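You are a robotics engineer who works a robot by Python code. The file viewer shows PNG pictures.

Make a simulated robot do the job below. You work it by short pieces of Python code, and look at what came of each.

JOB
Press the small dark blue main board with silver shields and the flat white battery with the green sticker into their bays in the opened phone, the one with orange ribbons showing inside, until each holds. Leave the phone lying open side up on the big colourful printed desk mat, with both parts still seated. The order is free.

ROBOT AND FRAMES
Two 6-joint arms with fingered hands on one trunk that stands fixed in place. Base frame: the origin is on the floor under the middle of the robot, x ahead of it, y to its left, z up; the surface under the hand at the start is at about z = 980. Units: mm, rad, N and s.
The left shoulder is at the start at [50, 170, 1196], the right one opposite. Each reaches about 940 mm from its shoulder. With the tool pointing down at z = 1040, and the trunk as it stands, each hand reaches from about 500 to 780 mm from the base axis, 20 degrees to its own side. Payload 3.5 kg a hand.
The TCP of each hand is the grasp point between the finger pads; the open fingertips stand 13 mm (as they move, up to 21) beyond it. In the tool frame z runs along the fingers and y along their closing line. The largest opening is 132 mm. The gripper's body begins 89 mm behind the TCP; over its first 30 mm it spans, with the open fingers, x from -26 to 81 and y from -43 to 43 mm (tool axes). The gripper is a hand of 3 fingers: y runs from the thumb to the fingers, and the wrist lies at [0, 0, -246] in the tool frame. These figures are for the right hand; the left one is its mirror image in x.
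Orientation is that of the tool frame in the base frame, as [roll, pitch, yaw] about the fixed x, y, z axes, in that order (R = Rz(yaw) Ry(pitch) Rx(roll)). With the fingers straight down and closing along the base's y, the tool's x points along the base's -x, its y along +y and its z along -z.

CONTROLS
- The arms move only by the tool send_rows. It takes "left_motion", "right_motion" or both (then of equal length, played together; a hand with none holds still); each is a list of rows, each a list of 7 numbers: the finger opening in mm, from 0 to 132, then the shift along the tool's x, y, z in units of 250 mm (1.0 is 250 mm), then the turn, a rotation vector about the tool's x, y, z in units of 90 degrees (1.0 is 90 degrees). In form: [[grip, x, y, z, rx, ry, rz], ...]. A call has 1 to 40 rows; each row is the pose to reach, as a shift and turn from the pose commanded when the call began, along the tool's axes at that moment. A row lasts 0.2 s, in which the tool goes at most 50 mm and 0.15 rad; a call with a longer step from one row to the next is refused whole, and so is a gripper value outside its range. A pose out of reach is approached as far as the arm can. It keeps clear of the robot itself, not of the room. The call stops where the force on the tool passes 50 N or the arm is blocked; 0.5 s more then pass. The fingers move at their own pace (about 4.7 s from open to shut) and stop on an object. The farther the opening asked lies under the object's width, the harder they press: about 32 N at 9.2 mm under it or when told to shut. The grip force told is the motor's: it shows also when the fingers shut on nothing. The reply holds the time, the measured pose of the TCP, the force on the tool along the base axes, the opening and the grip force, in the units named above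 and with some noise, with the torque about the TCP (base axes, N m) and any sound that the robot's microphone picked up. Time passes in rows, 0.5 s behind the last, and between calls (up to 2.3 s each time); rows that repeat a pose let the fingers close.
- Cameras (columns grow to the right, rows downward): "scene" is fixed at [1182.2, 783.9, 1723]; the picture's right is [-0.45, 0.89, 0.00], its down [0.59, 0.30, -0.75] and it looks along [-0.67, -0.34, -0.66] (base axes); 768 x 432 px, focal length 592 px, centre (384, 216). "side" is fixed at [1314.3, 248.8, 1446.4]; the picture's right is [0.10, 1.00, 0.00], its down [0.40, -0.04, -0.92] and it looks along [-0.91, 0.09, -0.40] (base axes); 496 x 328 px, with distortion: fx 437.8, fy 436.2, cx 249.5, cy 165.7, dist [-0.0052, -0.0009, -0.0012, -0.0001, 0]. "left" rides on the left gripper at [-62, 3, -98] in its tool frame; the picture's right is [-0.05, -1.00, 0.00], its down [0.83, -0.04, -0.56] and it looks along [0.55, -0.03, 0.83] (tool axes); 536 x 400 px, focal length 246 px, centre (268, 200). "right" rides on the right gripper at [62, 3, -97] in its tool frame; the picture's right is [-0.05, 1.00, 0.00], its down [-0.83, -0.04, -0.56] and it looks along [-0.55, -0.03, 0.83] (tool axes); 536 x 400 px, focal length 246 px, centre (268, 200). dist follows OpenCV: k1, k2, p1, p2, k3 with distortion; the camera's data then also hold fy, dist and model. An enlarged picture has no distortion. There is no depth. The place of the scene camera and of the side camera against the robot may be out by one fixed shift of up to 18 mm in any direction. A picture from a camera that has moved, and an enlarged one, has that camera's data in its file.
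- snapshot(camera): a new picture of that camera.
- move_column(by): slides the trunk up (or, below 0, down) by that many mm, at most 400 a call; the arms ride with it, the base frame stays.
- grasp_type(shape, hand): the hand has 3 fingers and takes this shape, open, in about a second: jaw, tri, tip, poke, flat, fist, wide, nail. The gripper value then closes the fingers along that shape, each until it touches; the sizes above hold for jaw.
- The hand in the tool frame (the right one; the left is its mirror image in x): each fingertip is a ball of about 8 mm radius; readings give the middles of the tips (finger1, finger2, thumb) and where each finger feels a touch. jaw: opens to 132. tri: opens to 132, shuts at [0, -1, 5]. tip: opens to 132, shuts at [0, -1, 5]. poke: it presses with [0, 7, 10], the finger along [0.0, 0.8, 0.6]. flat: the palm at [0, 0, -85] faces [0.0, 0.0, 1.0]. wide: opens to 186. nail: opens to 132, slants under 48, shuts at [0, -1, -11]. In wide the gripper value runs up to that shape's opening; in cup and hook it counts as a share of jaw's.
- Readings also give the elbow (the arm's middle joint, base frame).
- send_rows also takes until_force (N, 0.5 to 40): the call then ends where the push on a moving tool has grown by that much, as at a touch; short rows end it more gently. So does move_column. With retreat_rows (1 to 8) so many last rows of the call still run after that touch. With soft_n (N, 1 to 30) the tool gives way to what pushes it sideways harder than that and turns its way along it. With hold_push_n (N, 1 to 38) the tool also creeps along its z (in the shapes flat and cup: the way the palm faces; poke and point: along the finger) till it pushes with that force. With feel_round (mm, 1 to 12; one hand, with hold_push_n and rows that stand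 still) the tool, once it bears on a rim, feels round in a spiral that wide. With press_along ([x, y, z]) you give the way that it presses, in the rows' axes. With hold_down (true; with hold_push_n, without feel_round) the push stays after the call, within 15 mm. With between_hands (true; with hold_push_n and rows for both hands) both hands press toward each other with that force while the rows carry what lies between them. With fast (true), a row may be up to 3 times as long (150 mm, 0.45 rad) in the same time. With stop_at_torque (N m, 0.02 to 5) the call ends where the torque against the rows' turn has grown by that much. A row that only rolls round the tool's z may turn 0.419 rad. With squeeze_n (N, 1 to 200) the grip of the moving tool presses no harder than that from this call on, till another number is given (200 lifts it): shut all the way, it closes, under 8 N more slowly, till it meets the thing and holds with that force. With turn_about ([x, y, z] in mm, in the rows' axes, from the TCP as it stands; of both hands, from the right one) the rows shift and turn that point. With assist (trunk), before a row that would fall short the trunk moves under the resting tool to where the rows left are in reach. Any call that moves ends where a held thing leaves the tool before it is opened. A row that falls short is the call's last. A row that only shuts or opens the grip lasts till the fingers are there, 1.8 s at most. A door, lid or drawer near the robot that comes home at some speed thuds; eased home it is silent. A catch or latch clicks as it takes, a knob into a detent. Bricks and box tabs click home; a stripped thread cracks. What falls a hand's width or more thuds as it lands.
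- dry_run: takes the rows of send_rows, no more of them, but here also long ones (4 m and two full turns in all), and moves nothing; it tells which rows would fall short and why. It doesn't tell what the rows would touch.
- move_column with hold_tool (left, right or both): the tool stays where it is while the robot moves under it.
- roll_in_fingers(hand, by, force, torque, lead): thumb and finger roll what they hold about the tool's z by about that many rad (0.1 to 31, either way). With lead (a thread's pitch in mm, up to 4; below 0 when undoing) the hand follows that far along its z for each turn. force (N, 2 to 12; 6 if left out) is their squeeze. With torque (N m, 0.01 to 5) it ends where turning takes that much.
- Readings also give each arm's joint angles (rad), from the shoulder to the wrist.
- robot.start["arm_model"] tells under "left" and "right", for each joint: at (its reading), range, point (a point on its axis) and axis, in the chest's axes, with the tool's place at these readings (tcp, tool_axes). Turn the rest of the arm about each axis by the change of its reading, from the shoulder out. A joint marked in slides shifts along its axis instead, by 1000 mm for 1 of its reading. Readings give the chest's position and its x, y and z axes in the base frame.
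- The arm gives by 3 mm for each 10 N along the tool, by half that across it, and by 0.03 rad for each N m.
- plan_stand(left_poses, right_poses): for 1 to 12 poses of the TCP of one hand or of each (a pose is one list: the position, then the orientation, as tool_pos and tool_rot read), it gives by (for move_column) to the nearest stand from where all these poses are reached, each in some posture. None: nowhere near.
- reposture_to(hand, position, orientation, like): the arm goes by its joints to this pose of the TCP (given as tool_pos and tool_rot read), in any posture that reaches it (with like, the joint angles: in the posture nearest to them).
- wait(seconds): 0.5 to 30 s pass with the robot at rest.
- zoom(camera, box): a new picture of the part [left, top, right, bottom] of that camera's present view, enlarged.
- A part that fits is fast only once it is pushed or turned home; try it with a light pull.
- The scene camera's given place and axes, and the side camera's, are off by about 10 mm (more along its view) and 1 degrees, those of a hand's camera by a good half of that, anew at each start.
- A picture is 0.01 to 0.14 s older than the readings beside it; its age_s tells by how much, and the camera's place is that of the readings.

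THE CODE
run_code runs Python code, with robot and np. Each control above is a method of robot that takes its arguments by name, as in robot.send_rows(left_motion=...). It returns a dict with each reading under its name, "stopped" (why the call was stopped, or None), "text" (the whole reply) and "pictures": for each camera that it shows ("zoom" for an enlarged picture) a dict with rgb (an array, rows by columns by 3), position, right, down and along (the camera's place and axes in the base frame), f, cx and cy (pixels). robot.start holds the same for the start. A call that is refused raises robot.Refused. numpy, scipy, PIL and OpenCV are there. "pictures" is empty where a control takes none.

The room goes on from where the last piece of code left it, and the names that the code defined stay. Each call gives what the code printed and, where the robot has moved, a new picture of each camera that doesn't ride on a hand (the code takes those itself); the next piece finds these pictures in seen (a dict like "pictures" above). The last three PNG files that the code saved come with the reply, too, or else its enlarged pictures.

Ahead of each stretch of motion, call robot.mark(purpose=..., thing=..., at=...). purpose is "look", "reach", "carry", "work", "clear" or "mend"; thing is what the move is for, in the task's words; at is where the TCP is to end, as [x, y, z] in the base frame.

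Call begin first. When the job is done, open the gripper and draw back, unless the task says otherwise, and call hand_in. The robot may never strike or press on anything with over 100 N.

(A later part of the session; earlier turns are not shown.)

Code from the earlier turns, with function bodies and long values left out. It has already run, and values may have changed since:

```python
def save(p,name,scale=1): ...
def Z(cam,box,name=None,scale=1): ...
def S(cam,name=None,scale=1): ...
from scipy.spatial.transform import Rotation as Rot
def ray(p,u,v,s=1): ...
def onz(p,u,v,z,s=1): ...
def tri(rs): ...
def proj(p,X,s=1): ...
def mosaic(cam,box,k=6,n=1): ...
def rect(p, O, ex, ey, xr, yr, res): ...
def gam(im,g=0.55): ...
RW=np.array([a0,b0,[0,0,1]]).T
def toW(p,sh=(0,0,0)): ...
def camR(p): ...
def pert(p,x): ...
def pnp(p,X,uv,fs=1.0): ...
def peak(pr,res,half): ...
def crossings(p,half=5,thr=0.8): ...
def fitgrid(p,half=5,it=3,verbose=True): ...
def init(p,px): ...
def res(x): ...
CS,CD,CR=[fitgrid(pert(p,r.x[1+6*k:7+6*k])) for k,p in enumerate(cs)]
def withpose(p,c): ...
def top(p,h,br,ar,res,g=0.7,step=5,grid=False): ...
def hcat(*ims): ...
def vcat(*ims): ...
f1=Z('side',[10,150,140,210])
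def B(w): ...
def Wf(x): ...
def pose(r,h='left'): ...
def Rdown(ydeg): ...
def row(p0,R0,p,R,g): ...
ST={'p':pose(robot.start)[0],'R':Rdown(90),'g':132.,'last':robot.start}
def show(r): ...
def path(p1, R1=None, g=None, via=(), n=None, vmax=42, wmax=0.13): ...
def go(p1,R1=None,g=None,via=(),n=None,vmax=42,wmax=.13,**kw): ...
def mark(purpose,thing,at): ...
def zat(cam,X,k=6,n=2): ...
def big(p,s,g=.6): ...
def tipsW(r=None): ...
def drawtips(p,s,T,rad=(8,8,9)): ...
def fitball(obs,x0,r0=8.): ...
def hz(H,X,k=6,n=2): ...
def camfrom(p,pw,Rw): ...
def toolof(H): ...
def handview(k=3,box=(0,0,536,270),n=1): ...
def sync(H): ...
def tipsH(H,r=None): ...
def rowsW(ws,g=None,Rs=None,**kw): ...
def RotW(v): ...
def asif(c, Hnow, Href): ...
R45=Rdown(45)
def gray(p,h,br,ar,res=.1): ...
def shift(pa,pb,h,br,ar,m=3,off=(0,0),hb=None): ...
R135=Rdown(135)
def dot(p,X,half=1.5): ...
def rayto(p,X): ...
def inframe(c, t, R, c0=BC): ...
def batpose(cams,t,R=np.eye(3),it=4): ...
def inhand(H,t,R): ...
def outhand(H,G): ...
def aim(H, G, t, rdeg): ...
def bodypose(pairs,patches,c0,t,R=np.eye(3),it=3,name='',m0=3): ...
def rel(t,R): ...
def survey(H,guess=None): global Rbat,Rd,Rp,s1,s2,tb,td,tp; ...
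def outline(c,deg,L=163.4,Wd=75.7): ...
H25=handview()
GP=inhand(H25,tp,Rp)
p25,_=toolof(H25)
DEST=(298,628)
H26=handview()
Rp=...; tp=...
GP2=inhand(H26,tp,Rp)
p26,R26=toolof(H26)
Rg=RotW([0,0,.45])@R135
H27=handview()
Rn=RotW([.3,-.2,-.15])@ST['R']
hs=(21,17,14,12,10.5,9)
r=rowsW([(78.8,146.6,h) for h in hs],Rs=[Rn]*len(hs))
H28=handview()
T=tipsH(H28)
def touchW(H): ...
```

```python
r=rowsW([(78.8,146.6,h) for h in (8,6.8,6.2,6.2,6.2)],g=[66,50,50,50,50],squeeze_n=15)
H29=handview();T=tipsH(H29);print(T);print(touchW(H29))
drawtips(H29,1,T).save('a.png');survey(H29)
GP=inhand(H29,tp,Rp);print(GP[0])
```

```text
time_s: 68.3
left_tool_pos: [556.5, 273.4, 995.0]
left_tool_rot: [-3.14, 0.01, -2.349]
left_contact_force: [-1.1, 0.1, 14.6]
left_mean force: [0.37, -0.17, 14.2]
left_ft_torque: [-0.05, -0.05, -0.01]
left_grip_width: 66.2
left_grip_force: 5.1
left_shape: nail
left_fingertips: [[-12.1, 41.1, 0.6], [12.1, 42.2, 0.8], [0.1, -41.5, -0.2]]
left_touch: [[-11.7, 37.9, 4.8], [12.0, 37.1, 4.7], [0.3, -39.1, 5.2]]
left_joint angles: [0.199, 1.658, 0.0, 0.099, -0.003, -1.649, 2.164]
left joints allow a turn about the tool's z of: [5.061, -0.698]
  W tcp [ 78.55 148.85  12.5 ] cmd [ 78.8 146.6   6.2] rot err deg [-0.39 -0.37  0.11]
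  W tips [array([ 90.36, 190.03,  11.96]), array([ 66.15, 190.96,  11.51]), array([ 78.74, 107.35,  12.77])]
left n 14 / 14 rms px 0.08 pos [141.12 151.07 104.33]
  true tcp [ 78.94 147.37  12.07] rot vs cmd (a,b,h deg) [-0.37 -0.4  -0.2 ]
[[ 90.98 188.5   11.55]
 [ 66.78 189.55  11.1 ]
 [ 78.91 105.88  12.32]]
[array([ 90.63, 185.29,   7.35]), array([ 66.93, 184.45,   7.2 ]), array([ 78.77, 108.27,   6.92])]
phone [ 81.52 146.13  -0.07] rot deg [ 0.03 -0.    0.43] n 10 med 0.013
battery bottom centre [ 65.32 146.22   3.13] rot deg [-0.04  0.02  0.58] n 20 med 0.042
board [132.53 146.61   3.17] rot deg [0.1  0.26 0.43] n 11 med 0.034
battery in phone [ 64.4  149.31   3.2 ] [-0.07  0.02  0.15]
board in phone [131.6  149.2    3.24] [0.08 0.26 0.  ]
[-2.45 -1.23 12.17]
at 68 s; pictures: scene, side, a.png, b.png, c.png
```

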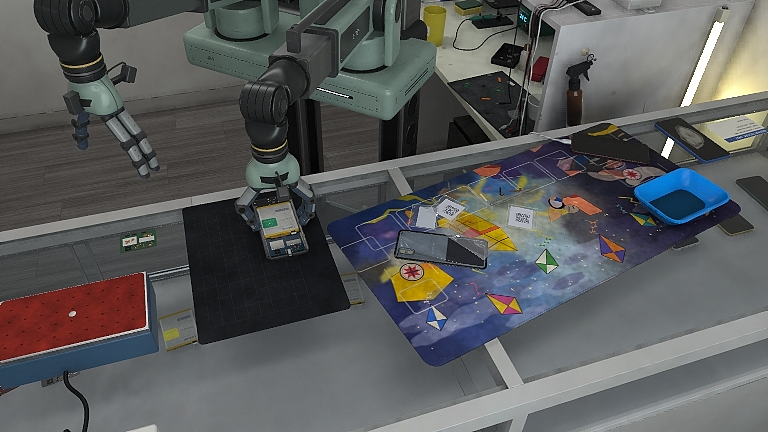

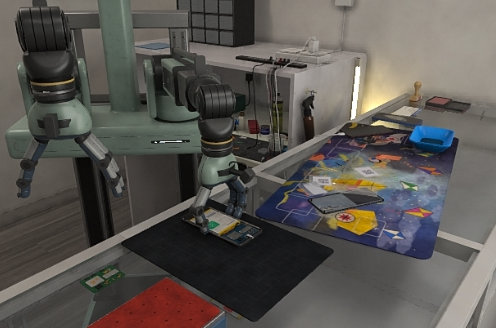

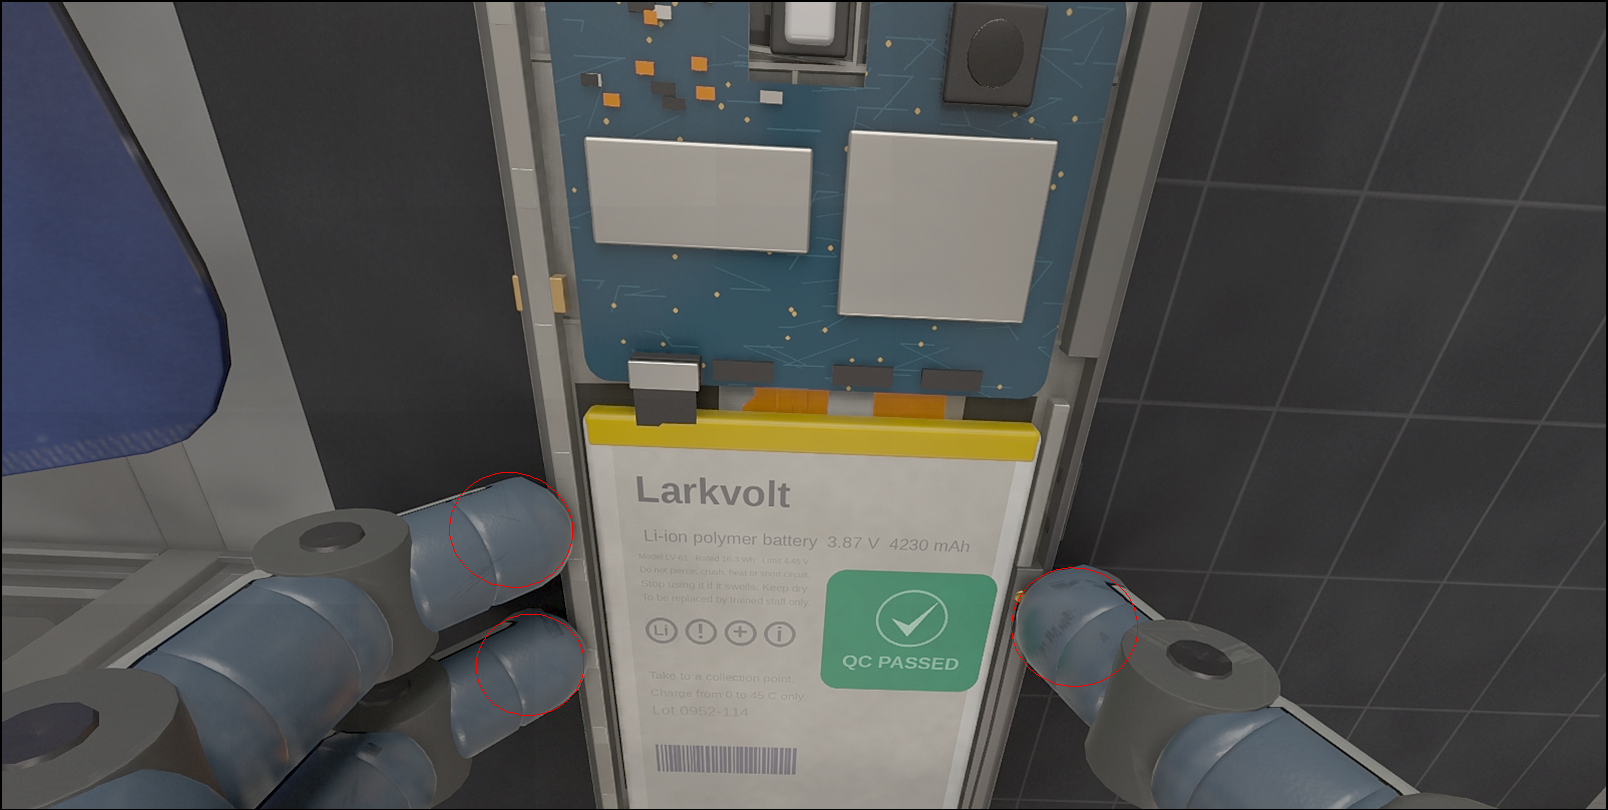

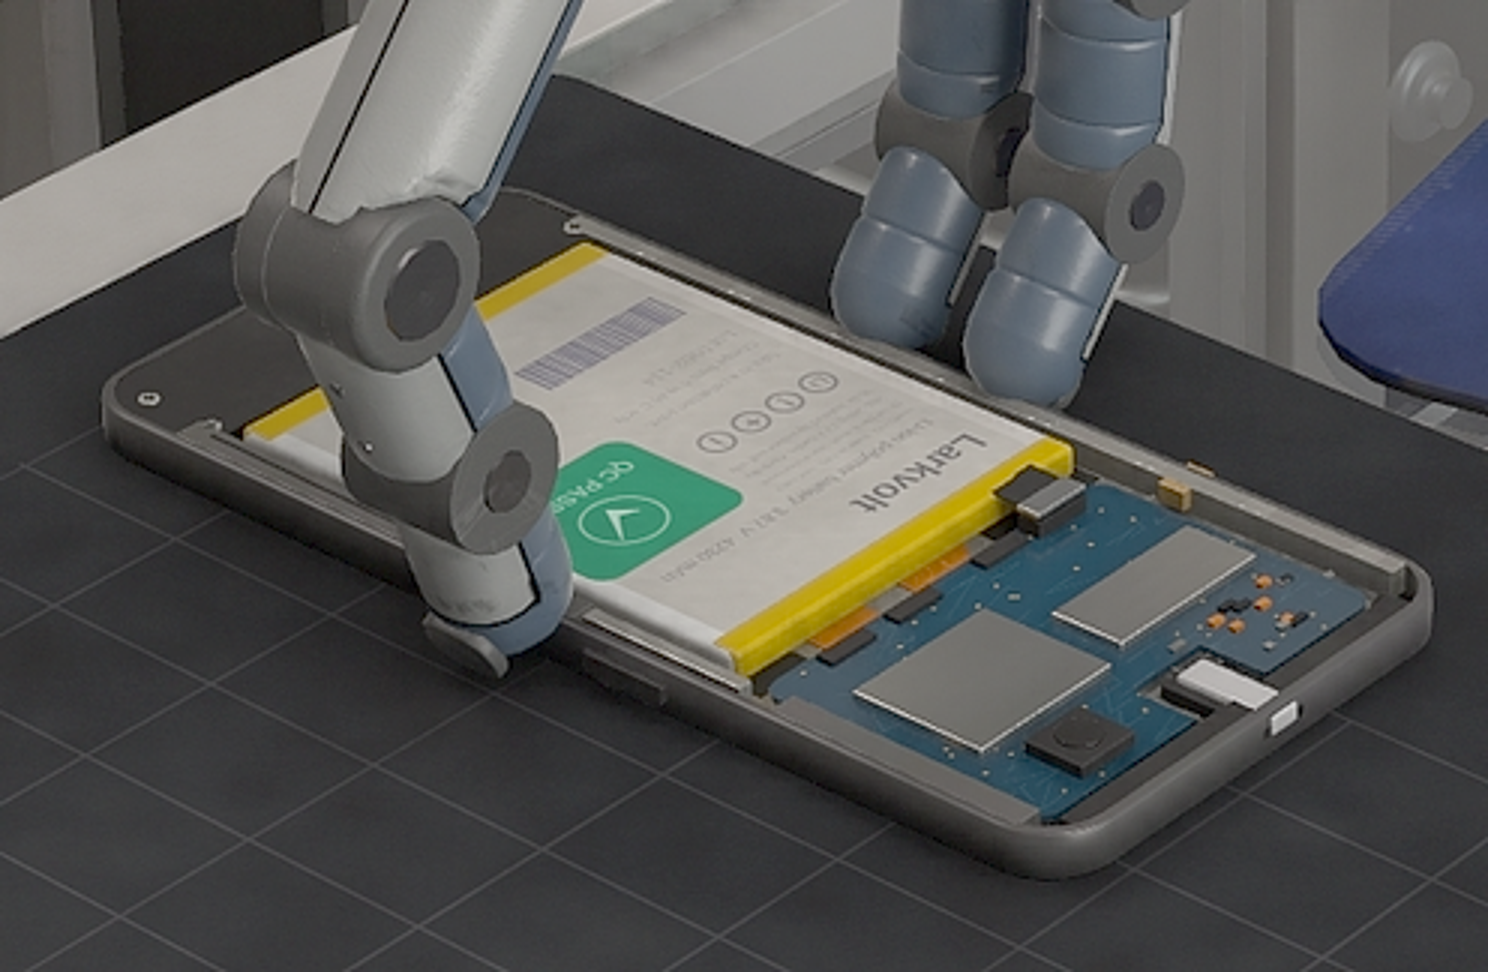

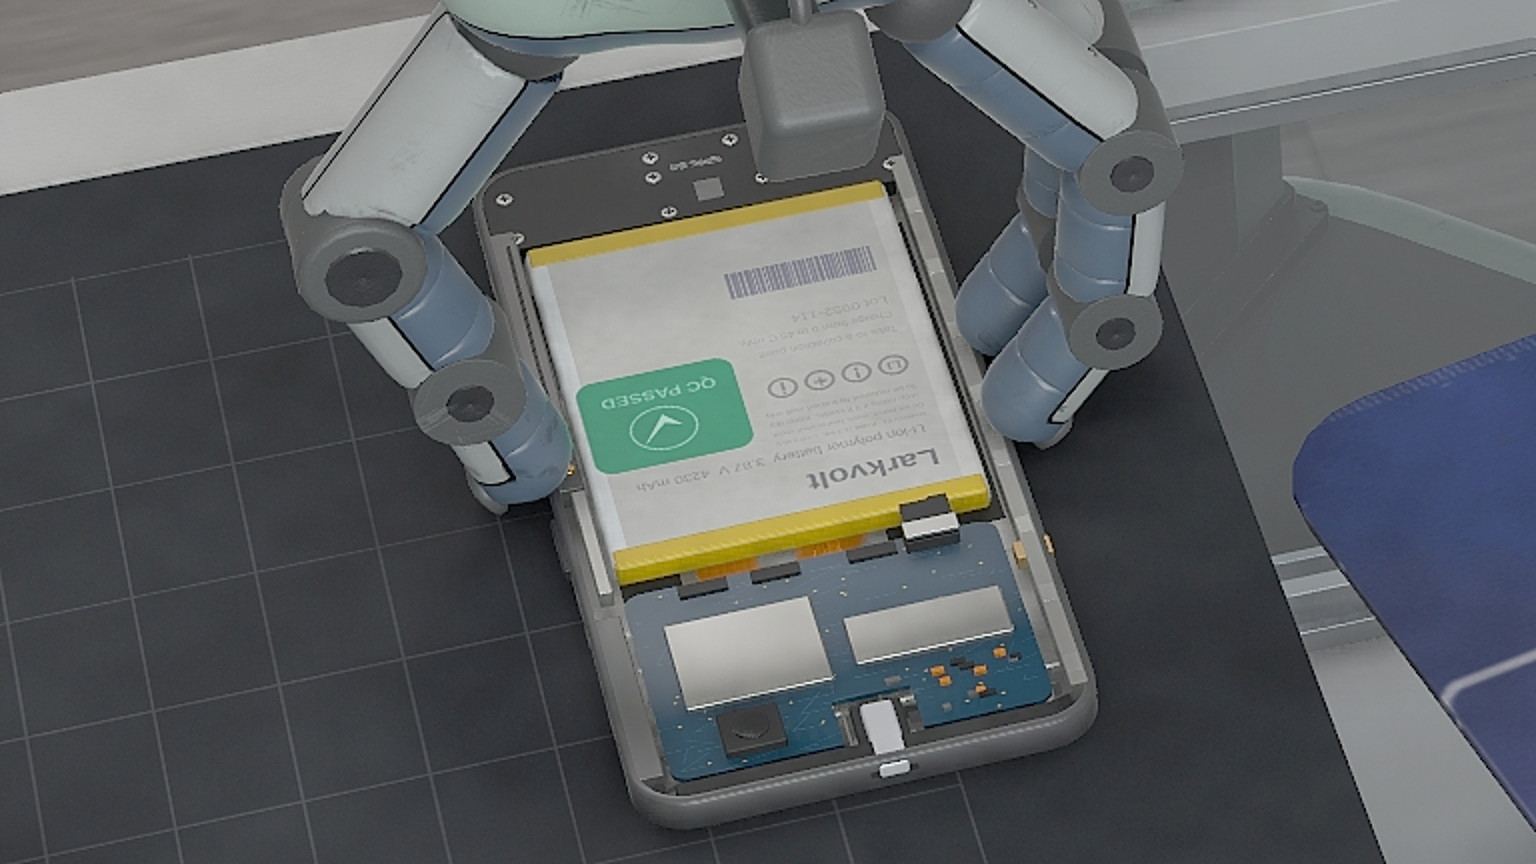

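```python
r=rowsW([(78.8,146.6,h) for h in (9.5,12.5,14,14,12,10.5,9.8)],g=62.5,squeeze_n=15)
H30=handview();T=tipsH(H30);print(T);print(touchW(H30))
drawtips(H30,1,T).save('a.png');survey(H30)
c1=zat('scene',[90,185,6],12,3);c2=zat('scene',[79,107,6],12,3);c3=zat('side',[79,107,6],12,3)
vcat(hcat(big(c2,1.1,.5),big(c1,1.1,.5)),big(c3,1.8,.5)).save('b.png')
```

```text
time_s: 70.3
left_tool_pos: [558.9, 274.3, 996.6]
left_tool_rot: [3.14, 0.01, -2.349]
left_contact_force: [0.0, 2.4, 11.8]
left_ft_torque: [0.07, 0.08, -0.01]
left_grip_width: 64.5
left_grip_force: 9.2
left_shape: nail
left_fingertips: [[-11.5, 38.0, 0.0], [11.4, 37.9, 0.0], [0.1, -36.9, -1.0]]
left_touch: [[-12.0, 37.1, 7.7], [11.7, 37.1, 7.3], [0.7, -37.8, 7.8]]
left_joint angles: [0.195, 1.663, 0.0, 0.101, -0.009, -1.658, 2.168]
left joints allow a turn about the tool's z of: [5.061, -0.698]
  W tcp [ 80.88 147.79  14.1 ] cmd [ 78.8 146.6   9.8] rot err deg [-0.21 -0.37  0.11]
  W tips [array([ 92.1 , 185.87,  14.28]), array([ 69.21, 185.6 ,  14.05]), array([ 81.03, 110.89,  15.04])]
left n 15 / 16 rms px 0.09 pos [141.58 150.6  106.54]
  true tcp [ 79.32 147.45  14.32] rot vs cmd (a,b,h deg) [-0.   -0.34 -0.16]
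[[ 90.72 185.48  14.63]
 [ 67.82 185.33  14.41]
 [ 79.3  110.55  15.13]]
[array([ 91.3 , 184.62,   6.93]), array([ 67.6 , 184.56,   7.11]), array([ 78.78, 109.69,   6.32])]
phone [ 81.31 145.98  -0.08] rot deg [0.03 0.01 0.45] n 11 med 0.018
battery bottom centre [ 65.19 146.02   3.16] rot deg [-0.05 -0.04  0.56] n 19 med 0.033
board [132.33 146.44   3.19] rot deg [0.14 0.26 0.41] n 11 med 0.035
battery in phone [ 64.48 149.26   3.24] [-0.09 -0.04  0.11]
board in phone [131.62 149.17   3.28] [ 0.11  0.25 -0.03]
at 70 s; pictures: scene, side, a.png, c.png, b.png
```

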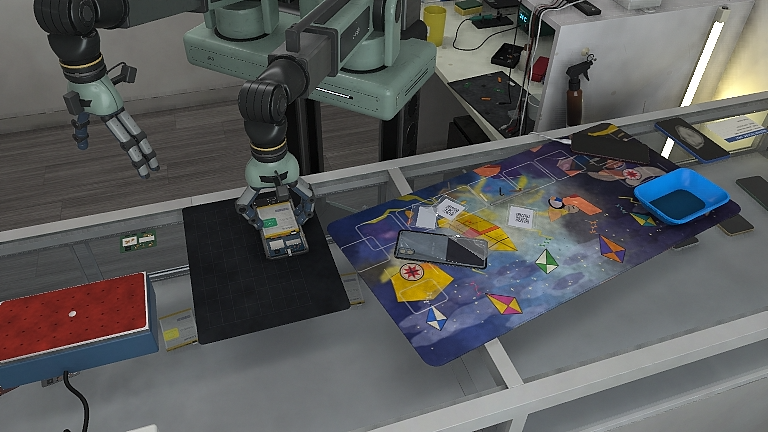

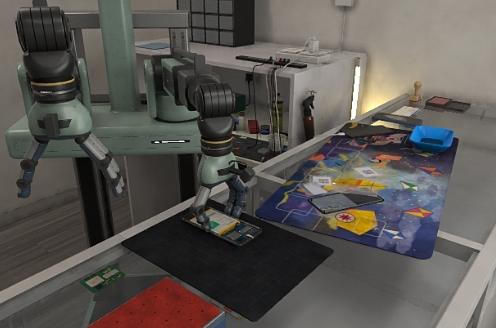

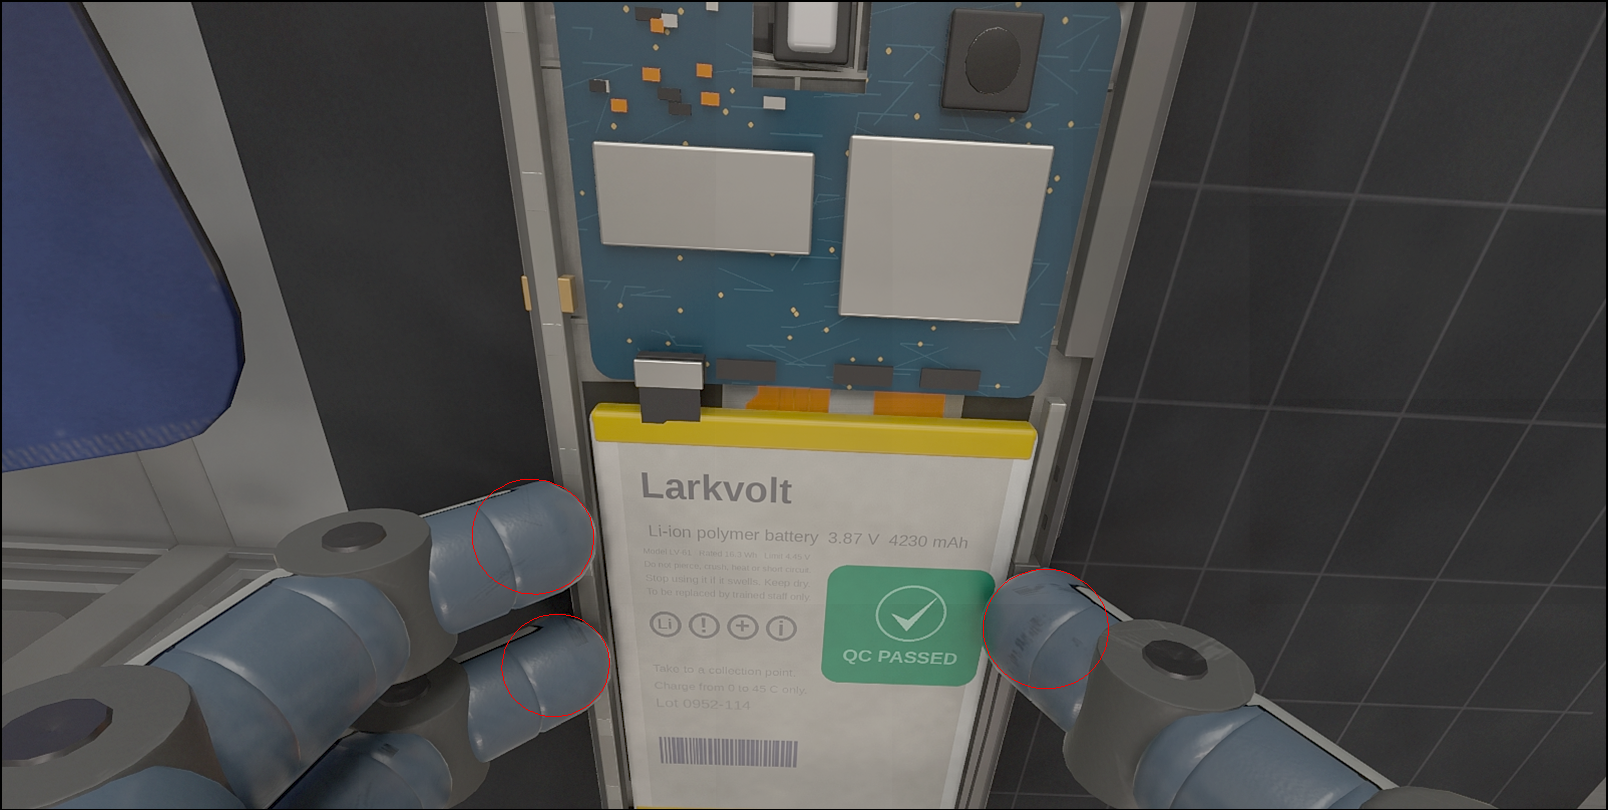

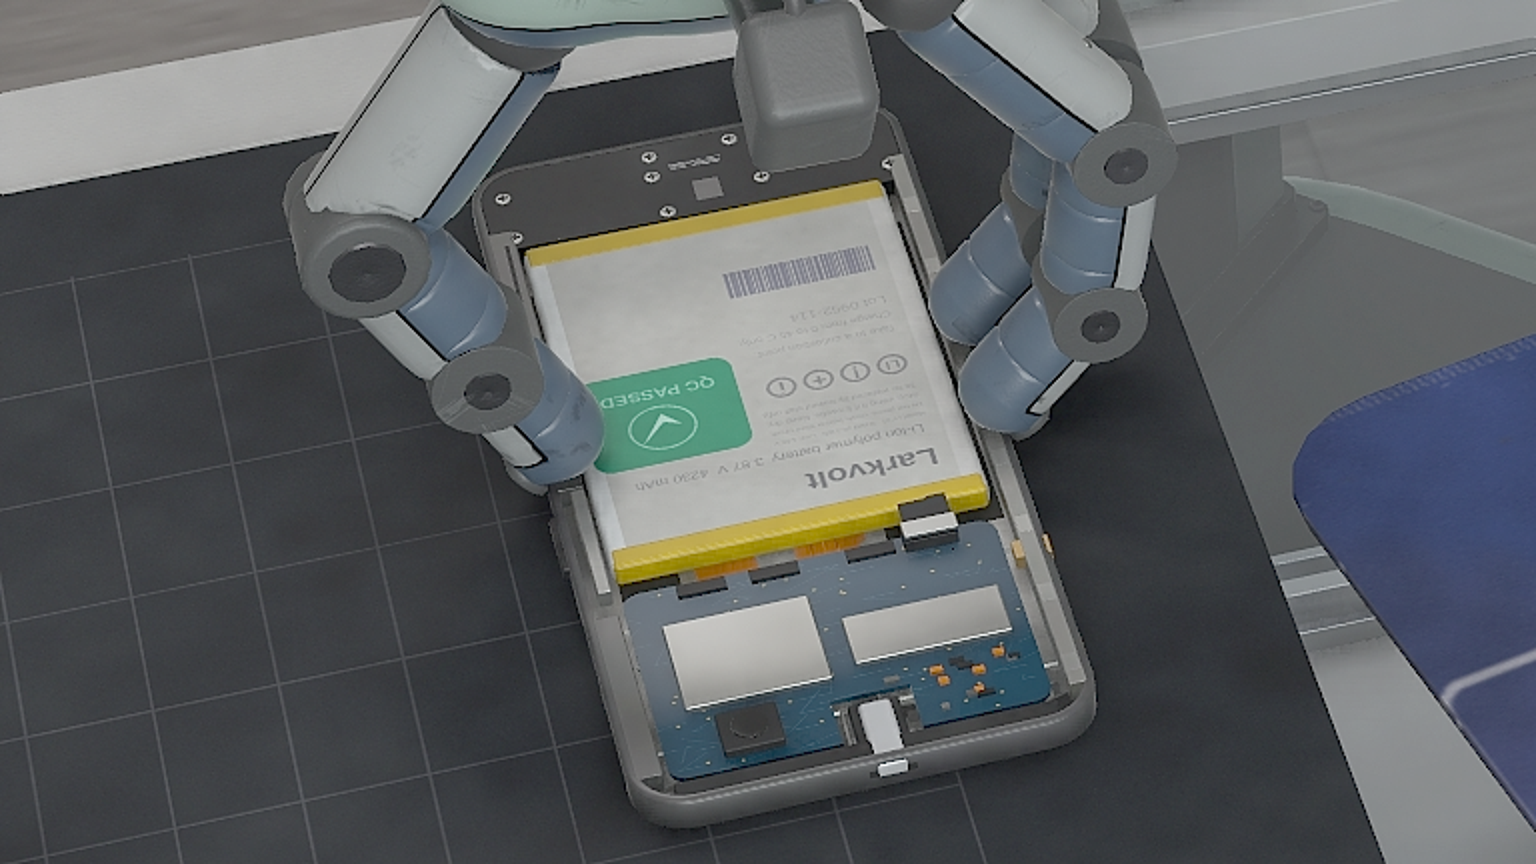

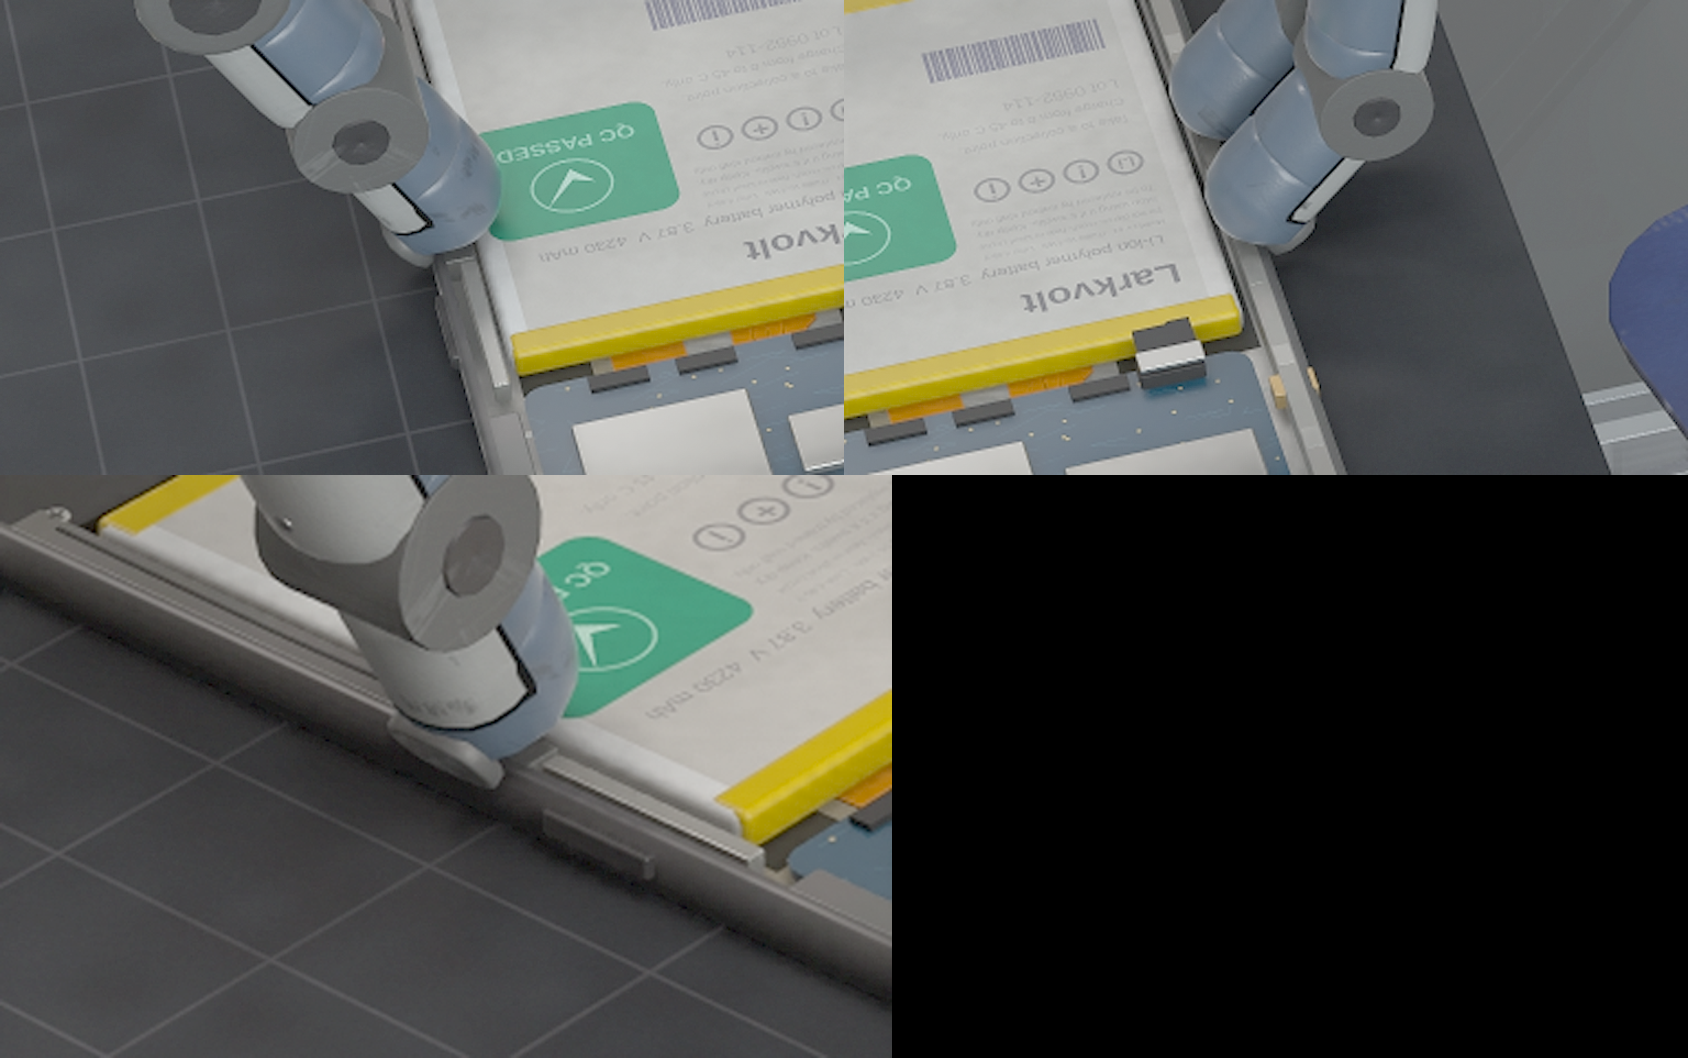

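```python
pr,Rr=pose(robot.start,'right')
prw=Wf(pr);Rrw=RW.T@Rr
def onx(p,u,v,s,x,pw,Rw):
    o,d=ray(p,u,v,s);o=Rw.T@(o-pw);d=Rw.T@d;return (o+d*(x-o[0])/d[0])[1:]
fs=withpose(f1,CD)
def chain(P):
    P=np.array(P);d=np.diff(P,axis=0);print(P.round(1).tolist(),'len',np.hypot(*d.T),'angle from z',np.degrees(np.arctan2(d[:,0],d[:,1])))
chain([onx(fs,835,20,3,-12,prw,Rrw),onx(fs,1063,315,3,-21,prw,Rrw),onx(fs,1181,522,3,-20,prw,Rrw),onx(fs,1232,633,3,-12,prw,Rrw)])
chain([onx(fs,365,5,3,0,prw,Rrw),onx(fs,197,320,3,-11,prw,Rrw),onx(fs,143,532,3,-9.5,prw,Rrw),onx(fs,168,635,3,0,prw,Rrw)])
print('thumb nail corner',tri([ray(c3,497,312,1.8),ray(c2,428,268,1.1)]))
# side profile of the phone's ends, mat thickness
e1=zat('side',[0,112,3],12,4);e2=zat('side',[163,180,3],12,4);e3=zat('side',[303,-18,0],12,4);e4=zat('scene',[303,218,0],12,4)
vcat(hcat(big(e1,1.7,.5),big(e2,1.7,.5)),hcat(big(e3,1.7,.5),big(e4,1.1,.5))).save('a.png')
```

```text
[[31.6, -88.6], [57.8, -48.7], [69.2, -16.8], [72.2, 4.4]] len [47.64 33.9  21.49] angle from z [33.29 19.79  7.93]
[[-32.4, -88.6], [-57.8, -48.6], [-71.6, -16.9], [-75.7, 3.5]] len [47.47 34.56 20.81] angle from z [-32.45 -23.52 -11.43]
thumb nail corner (array([ 83.63, 107.38,   5.06]), [np.float64(0.05430086279652232), np.float64(0.054300862796538625)])
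Traceback (most recent call last):
  File "code48", line 12, in <module>
    e1=zat('side',[0,112,3],12,4);e2=zat('side',[163,180,3],12,4);e3=zat('side',[303,-18,0],12,4);e4=zat('scene',[303,218,0],12,4)
                                                                     ~~~^^^^^^^^^^^^^^^^^^^^^^^^^
  File "code13", line 14, in zat
    ps=[Z(cam,box) for _ in range(n)];p=withpose(ps[0],C);p['rgb']=np.mean([q['rgb'] for q in ps],0).astype(np.uint8);p['cam']=cam
        ~^^^^^^^^^
  File "code2", line 8, in Z
    p=robot.zoom(camera=cam,box=box)['pictures']['zoom']
      ~~~~~~~~~~^^^^^^^^^^^^^^^^^^^^
Refused: 335 is not a number from 0 to 328
at 70 s; pictures: 645_zoom.png, 646_zoom.png, 647_zoom.png
```

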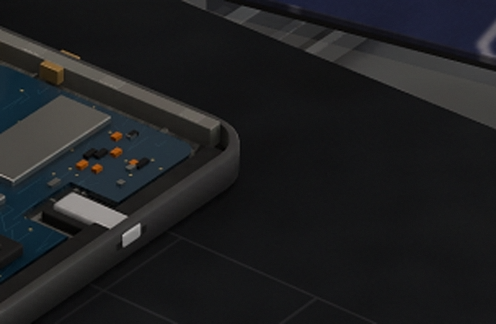

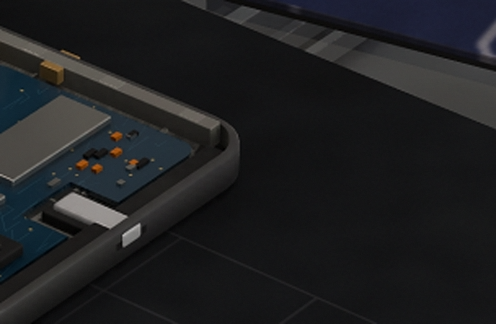

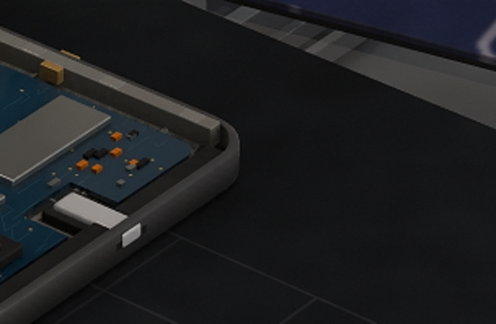

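```python
mark('mend','phone',B((81.6,146,4)))
r=rowsW([(78.8,146.6,12),(78.8,146.6,16),(78.8,146.6,22),(79.2,146.5,28)],g=[70,80,100,132])
H31=handview();p31,R31=toolof(H31);ST['p']=B(p31);ST['R']=RW@R31
Rw=RotW([0,0,.45])@R45
r=go(B((81.8,146,32)),Rw,132,via=[B((80,146.3,42))],wmax=.21)
show(robot.grasp_type(shape='wide',hand='left'));ST['g']=186
H32=handview();T=tipsH(H32);print(T)
drawtips(H32,1,T).save('a.png');survey(None)
big(zat('side',tp+[0,0,20],3.5),3).save('b.png')
```

```text
time_s: 71.8
left_tool_pos: [558.6, 274.1, 1010.8]
left_tool_rot: [3.142, 0.008, -2.349]
left_contact_force: [-0.2, 0.5, 0.1]
left_ft_torque: [-0.02, -0.01, 0.01]
left_grip_width: 130.0
left_grip_force: 0.1
left_shape: nail
left_fingertips: [[-12.0, 73.0, 5.1], [11.8, 72.9, 5.1], [0.4, -74.7, 4.2]]
left_joint angles: [0.197, 1.691, 0.0, 0.101, -0.005, -1.688, 2.166]
left joints allow a turn about the tool's z of: [5.061, -0.698]
  W tcp [ 80.52 147.86  28.3 ] cmd [ 79.2 146.5  28. ] rot err deg [-0.32 -0.26  0.11]
  W tips [array([ 92.04, 220.94,  23.27]), array([ 68.24, 220.67,  23.08]), array([80.7 , 73.16, 24.13])]
left n 19 / 20 rms px 0.07 pos [141.83 150.42 120.67]
  true tcp [ 79.35 147.12  28.6 ] rot vs cmd (a,b,h deg) [-0.11 -0.21 -0.17]
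time_s: 74.7
left_tool_pos: [561.1, 274.7, 1013.1]
left_tool_rot: [-3.139, -0.004, 2.371]
left_contact_force: [-0.3, -0.5, -0.7]
left_ft_torque: [0.0, -0.03, 0.03]
left_grip_width: 130.9
left_grip_force: 0.0
left_shape: nail
left_fingertips: [[-12.1, 74.3, 5.9], [11.7, 73.8, 4.8], [0.4, -74.7, 4.2]]
left_joint angles: [0.201, 1.696, 0.0, 0.106, -0.002, -1.7, 0.6]
left joints allow a turn about the tool's z of: [3.491, -2.269]
  W tcp [ 82.72 146.51  30.6 ] cmd [ 81.8 146.   32. ] rot err deg [0.23 0.15 0.4 ]
  W tips [array([157.17, 135.54,  24.46]), array([156.32, 159.33,  25.66]), array([  8.01, 145.82,  26.6 ])]
time_s: 75.6
left_tool_pos: [561.1, 274.7, 1013.1]
left_tool_rot: [-3.137, -0.004, 2.371]
left_contact_force: [0.2, 0.0, 0.2]
left_ft_torque: [0.0, 0.03, 0.0]
left_grip_width: 185.5
left_grip_force: 0.0
left_shape: wide
left_fingertips: [[-12.6, 101.8, -11.6], [12.1, 101.2, -11.8], [0.2, -100.8, -14.6]]
left_joint angles: [0.201, 1.696, 0.0, 0.106, 0.0, -1.702, 0.6]
  W tcp [ 82.72 146.51  30.6 ] cmd [ 81.8 146.   32. ] rot err deg [0.23 0.27 0.4 ]
  W tips [array([184.75, 135.38,  41.68]), array([183.78, 160.07,  41.98]), array([-18.01, 145.16,  45.66])]
left n 17 / 17 rms px 0.09 pos [ 85.88  82.66 122.88]
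  true tcp [ 81.36 146.02  31.48] rot vs cmd (a,b,h deg) [0.17 0.22 0.18]
[[183.34 134.52  42.65]
 [182.47 159.21  42.93]
 [-19.37 145.06  46.46]]
phone [ 81.4  146.     0.02] rot deg [-0.03 -0.01  0.43] n 14 med 0.017
battery bottom centre [ 65.3  146.03   3.29] rot deg [-0.08 -0.02  0.58] n 7 med 0.003
board [132.51 146.38   3.37] rot deg [0.04 0.16 0.52] n 8 med 0.006
battery in phone [ 64.5  149.25   3.28] [-0.05 -0.01  0.14]
board in phone [131.71 149.1    3.34] [0.07 0.17 0.08]
at 76 s; pictures: scene, side, a.png, c.png, b.png
```

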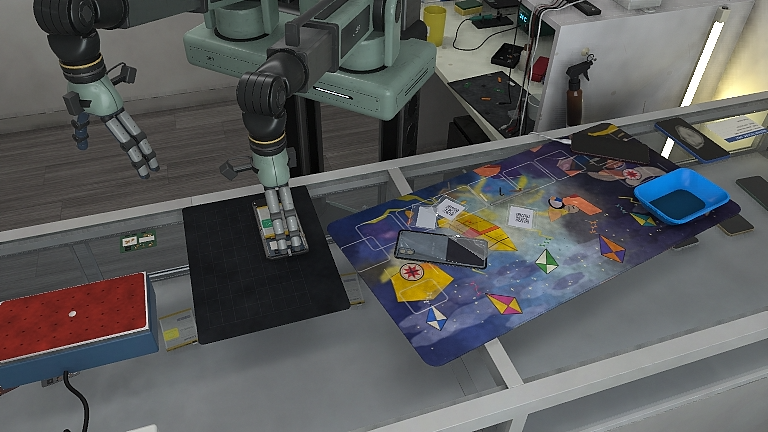

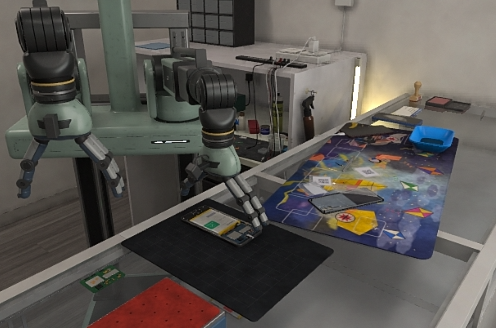

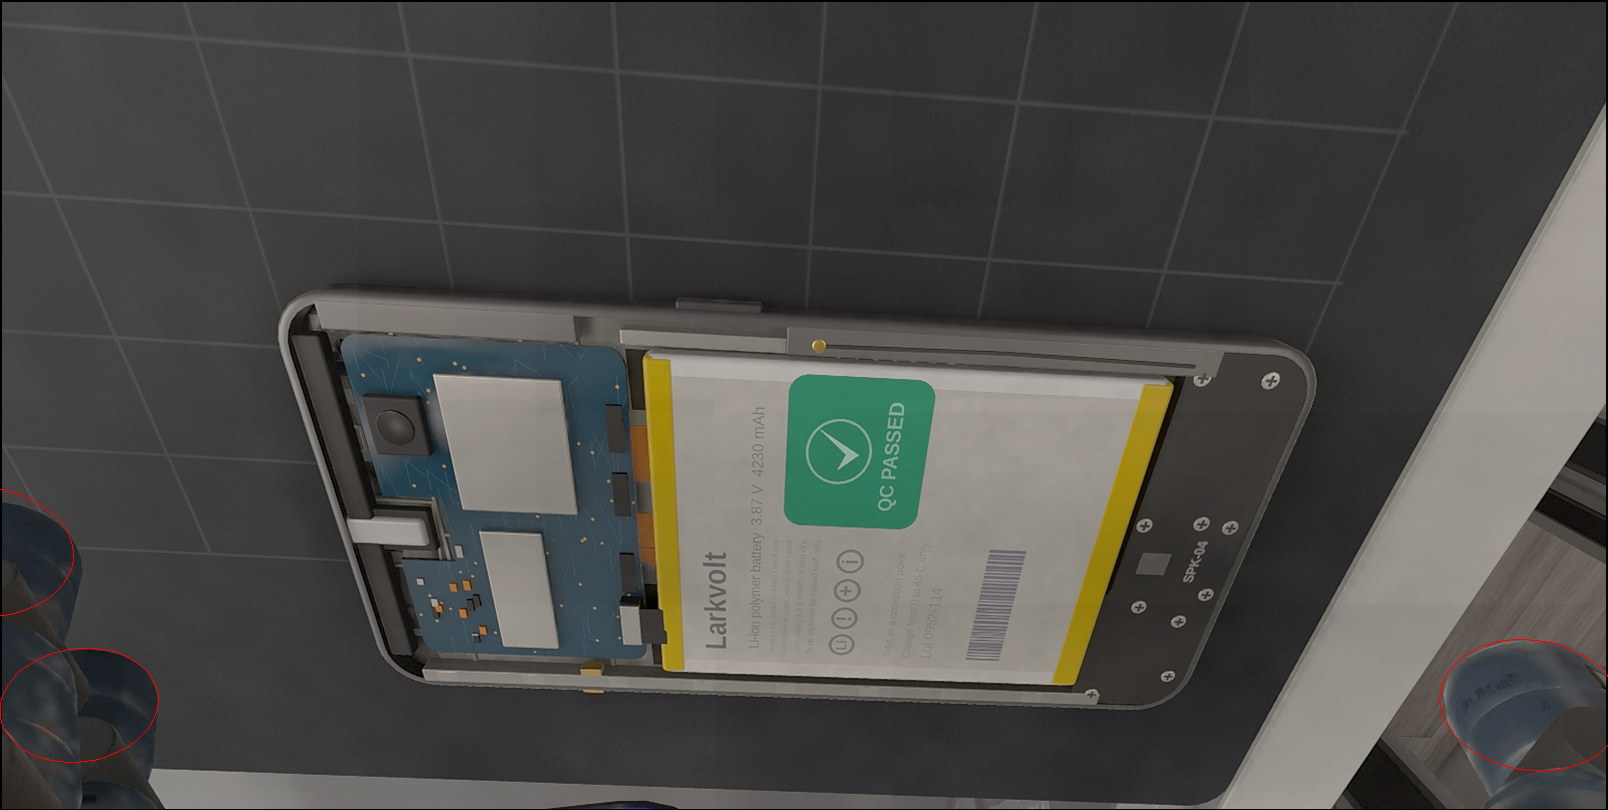

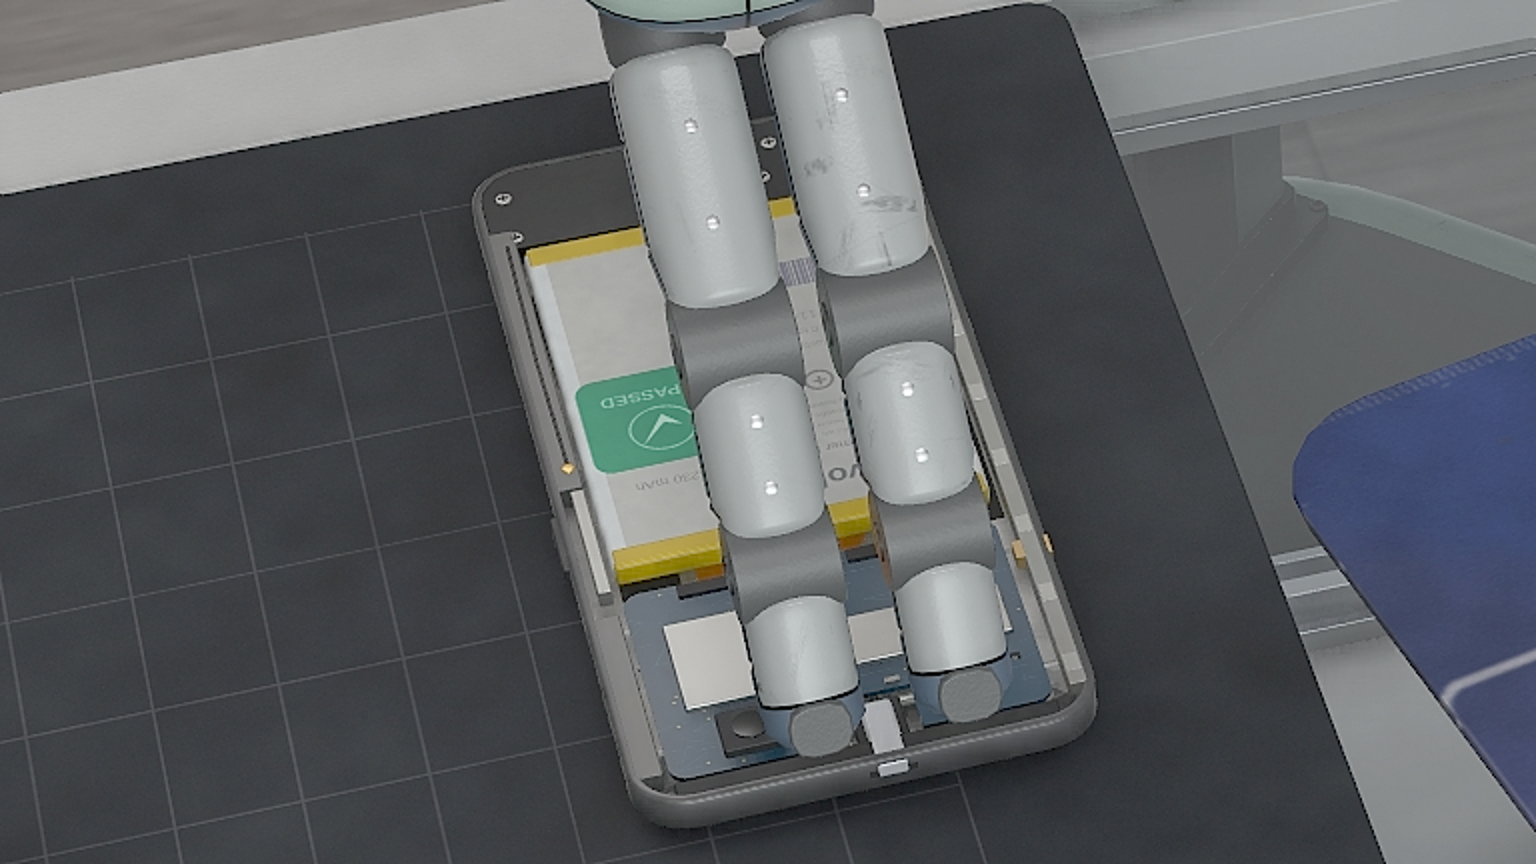

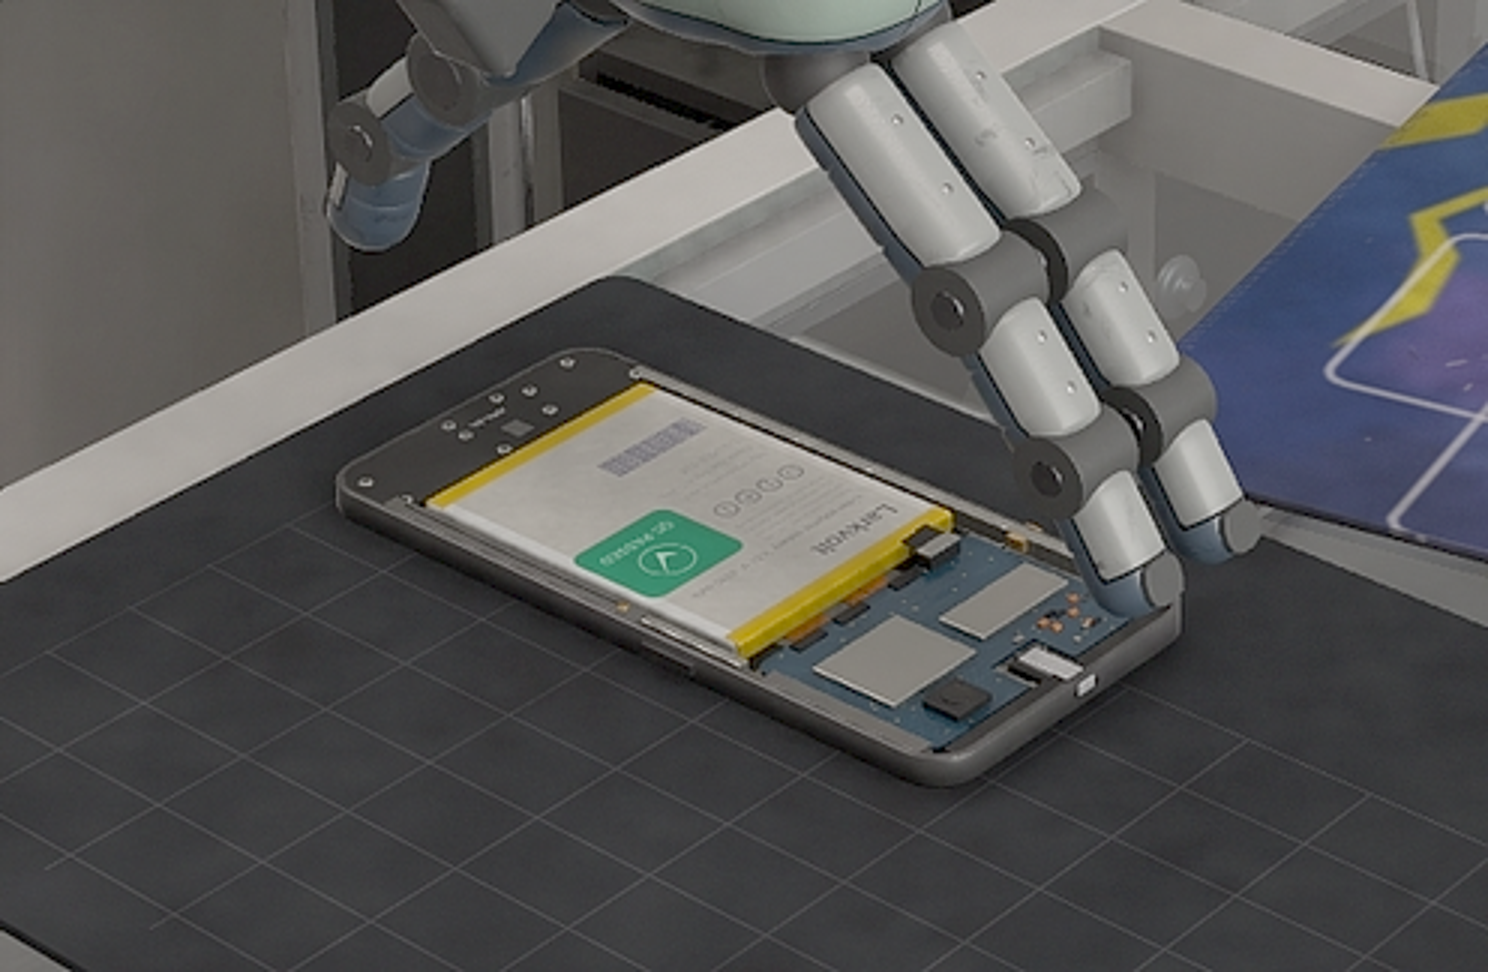

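```python
sync(H32)
Rn=RotW([-.17,-.22-.3,-.18])@ST['R']
r=go(B((81.4,146,11)),Rn,168,n=4)
H33=handview(box=(0,0,536,300));T=tipsH(H33);print(T)
drawtips(H33,1,T).save('a.png')
c1=zat('side',T[0],8,3);c2=zat('side',T[2],8,3)
hcat(drawtips(c2,1.8,T),drawtips(c1,1.8,T)).save('b.png')
```

```text
time_s: 76.9
left_tool_pos: [560.5, 275.4, 993.2]
left_tool_rot: [3.137, 0.0, 2.372]
left_contact_force: [-0.5, -0.3, 0.3]
left_ft_torque: [0.02, 0.0, -0.03]
left_grip_width: 164.3
left_grip_force: 0.2
left_shape: wide
left_fingertips: [[-12.1, 91.7, -6.3], [12.8, 91.9, -6.2], [0.2, -92.7, -6.9]]
left_joint angles: [0.199, 1.656, 0.0, 0.103, -0.003, -1.655, 0.602]
left joints allow a turn about the tool's z of: [3.491, -2.269]
  W tcp [ 82.79 147.43  10.7 ] cmd [ 81.4 146.   11. ] rot err deg [0.17 0.26 0.64]
  W tips [array([174.64, 136.78,  17.42]), array([174.44, 161.68,  17.32]), array([ -9.93, 146.17,  17.17])]
left n 12 / 12 rms px 0.08 pos [ 84.77  82.9  102.37]
  true tcp [ 80.95 146.02  10.77] rot vs cmd (a,b,h deg) [0.18 0.3  0.37]
[[172.75 134.94  17.41]
 [172.67 159.84  17.32]
 [-11.78 145.19  17.32]]
at 77 s; pictures: scene, side, a.png, b.png
```

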